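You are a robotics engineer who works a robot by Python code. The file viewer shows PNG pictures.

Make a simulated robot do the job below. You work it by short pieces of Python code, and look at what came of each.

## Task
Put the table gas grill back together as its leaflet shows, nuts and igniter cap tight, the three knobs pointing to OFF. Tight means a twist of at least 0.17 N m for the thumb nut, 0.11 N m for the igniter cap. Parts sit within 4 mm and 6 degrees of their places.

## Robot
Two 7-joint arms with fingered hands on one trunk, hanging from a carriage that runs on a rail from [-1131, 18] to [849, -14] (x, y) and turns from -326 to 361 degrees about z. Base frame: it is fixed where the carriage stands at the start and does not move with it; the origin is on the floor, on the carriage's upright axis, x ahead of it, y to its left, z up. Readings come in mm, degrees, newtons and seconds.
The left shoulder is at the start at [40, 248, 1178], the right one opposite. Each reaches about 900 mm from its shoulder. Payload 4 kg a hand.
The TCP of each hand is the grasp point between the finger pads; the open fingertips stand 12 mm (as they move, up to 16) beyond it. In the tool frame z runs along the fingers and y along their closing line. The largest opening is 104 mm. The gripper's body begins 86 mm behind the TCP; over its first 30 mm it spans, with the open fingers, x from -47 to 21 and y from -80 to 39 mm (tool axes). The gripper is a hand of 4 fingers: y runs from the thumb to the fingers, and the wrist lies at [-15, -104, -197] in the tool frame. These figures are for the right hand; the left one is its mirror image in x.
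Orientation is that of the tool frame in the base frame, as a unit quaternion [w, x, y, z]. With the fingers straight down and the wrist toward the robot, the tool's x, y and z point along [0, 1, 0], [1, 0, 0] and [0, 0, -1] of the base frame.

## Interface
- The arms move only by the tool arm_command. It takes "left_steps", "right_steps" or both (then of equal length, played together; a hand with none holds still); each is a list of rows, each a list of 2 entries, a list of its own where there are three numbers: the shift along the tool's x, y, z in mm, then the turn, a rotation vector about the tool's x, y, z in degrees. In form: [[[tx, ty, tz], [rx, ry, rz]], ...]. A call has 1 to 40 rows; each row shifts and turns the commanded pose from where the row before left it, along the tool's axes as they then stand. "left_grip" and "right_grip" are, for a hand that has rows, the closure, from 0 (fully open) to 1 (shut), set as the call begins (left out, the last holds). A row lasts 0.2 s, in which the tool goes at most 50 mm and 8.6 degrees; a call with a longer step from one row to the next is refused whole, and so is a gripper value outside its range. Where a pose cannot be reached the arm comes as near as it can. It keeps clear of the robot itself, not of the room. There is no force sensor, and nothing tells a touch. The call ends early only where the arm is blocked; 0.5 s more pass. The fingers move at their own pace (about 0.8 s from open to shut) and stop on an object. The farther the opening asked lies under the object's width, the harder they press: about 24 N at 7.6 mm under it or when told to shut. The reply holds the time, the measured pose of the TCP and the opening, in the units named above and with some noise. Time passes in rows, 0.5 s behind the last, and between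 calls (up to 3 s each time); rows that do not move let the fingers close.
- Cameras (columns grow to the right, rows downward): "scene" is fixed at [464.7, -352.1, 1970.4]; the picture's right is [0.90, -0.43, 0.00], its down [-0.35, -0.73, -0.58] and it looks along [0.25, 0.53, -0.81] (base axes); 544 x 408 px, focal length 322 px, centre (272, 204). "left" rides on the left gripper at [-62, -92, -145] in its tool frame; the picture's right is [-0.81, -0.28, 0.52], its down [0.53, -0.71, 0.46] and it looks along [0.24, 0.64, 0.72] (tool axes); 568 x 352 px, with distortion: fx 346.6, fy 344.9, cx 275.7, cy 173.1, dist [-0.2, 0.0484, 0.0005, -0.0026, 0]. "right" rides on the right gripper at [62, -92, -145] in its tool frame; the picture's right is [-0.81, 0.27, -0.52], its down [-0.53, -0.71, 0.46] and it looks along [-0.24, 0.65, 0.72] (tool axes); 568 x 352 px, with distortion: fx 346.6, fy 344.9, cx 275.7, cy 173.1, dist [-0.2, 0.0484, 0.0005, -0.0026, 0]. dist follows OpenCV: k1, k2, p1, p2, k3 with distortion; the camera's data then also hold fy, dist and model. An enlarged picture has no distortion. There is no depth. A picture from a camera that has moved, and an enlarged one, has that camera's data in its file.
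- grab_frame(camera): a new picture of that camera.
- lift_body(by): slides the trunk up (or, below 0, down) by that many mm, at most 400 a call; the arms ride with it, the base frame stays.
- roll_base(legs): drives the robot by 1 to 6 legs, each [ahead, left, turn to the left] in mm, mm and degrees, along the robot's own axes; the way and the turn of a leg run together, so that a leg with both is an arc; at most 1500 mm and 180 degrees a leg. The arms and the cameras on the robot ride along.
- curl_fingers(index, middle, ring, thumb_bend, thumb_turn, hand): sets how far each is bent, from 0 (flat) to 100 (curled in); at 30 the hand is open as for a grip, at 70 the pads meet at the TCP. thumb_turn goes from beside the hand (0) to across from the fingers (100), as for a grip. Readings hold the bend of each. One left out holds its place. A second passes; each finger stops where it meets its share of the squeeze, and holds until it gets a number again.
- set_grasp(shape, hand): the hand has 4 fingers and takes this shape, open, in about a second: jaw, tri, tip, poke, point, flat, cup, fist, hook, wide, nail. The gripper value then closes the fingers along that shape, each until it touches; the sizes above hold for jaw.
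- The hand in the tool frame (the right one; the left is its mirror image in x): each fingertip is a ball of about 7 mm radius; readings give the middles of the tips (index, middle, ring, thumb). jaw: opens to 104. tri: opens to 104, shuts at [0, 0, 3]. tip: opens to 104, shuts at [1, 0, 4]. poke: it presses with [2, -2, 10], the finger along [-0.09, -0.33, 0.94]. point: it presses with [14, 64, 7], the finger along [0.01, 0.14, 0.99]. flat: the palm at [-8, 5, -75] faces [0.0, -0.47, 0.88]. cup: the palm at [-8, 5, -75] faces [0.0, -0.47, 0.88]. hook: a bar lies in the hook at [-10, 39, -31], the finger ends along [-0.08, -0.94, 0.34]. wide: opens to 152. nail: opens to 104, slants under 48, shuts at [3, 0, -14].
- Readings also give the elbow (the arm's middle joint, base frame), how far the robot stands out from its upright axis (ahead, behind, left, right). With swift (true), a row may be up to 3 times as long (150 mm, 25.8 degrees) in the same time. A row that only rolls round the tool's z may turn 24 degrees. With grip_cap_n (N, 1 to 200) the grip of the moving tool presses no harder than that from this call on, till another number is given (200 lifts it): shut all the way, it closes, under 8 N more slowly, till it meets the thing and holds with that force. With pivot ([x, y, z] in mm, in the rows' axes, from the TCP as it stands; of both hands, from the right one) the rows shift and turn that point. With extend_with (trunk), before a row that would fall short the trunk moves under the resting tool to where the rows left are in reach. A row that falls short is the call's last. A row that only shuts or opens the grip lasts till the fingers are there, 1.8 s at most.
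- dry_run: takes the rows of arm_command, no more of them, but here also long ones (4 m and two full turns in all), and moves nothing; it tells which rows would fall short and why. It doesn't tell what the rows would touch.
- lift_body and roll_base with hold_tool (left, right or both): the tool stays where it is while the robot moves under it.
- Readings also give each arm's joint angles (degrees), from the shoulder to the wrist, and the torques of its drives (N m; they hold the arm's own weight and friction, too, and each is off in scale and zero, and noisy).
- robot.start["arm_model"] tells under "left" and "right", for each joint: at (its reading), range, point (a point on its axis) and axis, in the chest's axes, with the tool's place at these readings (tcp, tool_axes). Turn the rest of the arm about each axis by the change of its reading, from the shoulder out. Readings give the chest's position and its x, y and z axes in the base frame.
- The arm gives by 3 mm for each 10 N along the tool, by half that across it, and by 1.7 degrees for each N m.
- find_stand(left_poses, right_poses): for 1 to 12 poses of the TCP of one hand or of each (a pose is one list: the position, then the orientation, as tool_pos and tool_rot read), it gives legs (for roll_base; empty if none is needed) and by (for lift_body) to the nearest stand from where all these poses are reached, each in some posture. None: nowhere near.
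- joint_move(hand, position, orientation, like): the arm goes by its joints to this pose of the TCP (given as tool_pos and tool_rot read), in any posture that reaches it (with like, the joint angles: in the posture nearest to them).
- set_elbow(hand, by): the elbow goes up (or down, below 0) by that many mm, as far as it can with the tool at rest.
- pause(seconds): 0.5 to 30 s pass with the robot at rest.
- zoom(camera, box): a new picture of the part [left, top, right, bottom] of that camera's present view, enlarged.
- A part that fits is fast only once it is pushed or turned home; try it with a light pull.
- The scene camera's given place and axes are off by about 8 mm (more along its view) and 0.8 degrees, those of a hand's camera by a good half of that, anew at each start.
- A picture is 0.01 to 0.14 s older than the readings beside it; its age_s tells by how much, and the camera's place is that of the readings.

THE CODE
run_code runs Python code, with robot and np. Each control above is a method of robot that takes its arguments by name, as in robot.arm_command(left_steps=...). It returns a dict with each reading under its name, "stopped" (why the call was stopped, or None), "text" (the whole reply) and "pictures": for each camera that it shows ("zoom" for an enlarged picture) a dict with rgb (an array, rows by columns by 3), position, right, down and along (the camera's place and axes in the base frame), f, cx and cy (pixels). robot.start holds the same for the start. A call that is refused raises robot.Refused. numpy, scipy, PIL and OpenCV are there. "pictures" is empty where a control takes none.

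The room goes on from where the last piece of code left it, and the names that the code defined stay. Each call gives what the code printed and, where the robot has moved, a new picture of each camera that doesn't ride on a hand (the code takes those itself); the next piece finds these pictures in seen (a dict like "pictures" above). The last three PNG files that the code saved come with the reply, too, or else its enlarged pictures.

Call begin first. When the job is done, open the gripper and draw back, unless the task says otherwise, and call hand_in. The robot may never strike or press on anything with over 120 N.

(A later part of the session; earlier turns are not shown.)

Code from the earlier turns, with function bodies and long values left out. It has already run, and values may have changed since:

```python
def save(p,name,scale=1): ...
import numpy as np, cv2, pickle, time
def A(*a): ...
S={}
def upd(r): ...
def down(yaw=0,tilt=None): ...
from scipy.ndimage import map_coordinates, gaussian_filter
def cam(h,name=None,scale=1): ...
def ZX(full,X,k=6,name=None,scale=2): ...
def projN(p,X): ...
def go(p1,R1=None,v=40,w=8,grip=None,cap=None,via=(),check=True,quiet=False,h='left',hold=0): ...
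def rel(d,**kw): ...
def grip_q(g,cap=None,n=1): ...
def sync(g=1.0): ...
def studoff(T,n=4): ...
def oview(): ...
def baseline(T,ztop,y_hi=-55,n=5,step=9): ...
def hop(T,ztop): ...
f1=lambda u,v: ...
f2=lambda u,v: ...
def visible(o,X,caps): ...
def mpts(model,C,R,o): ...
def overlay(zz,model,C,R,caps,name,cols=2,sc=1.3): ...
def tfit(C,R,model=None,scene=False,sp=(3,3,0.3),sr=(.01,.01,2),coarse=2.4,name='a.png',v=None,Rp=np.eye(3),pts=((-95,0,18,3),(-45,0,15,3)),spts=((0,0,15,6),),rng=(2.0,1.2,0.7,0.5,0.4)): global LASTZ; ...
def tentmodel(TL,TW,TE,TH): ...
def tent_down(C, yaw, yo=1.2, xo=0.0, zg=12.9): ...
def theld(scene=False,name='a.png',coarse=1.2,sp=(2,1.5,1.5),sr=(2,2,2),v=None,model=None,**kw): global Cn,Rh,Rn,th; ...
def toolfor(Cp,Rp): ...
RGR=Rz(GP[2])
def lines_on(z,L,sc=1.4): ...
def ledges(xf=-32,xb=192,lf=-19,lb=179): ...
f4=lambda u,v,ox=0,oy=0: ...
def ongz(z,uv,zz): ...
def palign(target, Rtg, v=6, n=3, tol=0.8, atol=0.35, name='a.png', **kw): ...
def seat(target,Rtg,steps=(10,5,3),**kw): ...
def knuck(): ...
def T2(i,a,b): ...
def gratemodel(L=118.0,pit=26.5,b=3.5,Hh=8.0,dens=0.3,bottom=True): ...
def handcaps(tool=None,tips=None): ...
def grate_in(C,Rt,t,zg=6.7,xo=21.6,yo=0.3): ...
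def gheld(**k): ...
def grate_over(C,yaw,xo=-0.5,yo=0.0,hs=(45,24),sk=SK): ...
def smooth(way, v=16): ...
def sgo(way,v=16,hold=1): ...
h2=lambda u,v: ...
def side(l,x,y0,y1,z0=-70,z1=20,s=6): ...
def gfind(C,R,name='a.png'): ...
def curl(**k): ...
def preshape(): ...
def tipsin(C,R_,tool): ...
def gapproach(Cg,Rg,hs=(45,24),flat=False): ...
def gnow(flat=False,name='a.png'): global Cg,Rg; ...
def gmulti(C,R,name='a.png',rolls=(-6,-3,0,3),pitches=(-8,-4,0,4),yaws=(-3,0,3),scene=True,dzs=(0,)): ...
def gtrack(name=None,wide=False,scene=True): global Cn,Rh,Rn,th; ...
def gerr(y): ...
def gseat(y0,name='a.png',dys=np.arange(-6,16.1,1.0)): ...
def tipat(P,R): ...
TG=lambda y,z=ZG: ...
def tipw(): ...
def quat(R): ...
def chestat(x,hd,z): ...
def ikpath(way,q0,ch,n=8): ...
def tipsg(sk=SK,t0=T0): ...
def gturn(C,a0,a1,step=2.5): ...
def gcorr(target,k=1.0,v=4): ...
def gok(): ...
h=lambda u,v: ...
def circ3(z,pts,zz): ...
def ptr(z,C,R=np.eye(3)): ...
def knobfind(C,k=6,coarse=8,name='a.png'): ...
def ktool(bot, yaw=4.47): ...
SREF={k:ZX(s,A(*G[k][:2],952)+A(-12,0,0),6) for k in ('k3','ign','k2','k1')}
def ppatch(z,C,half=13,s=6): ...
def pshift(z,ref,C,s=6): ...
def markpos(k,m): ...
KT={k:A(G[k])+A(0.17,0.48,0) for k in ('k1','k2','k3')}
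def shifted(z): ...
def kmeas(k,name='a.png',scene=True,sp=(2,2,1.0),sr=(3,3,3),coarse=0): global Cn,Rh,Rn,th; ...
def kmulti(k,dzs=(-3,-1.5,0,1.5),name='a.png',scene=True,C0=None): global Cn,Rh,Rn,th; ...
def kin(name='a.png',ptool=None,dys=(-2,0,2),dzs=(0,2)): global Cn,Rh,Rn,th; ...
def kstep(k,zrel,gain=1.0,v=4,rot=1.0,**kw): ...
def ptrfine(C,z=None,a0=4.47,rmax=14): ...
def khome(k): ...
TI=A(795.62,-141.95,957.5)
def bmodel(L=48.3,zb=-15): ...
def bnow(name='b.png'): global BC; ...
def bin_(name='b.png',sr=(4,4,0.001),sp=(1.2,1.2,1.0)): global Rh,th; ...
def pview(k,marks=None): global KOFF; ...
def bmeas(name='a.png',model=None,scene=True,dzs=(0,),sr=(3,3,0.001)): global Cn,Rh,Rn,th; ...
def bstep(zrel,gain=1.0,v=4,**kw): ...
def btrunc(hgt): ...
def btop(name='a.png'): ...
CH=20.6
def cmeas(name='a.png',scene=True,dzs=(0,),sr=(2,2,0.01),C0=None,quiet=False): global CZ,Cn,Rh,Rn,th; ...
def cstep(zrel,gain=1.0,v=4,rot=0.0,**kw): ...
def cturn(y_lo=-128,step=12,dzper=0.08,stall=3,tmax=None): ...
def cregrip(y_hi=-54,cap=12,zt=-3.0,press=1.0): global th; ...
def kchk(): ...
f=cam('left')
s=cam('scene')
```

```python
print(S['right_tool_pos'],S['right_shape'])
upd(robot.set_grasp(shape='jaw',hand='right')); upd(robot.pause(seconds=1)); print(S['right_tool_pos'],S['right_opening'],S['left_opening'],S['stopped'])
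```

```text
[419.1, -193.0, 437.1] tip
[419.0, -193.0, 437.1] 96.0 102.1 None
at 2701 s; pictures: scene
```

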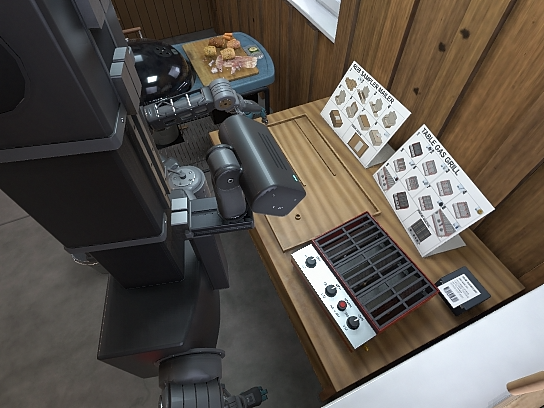

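Request:
hand_in()

```text
Handed in.
```

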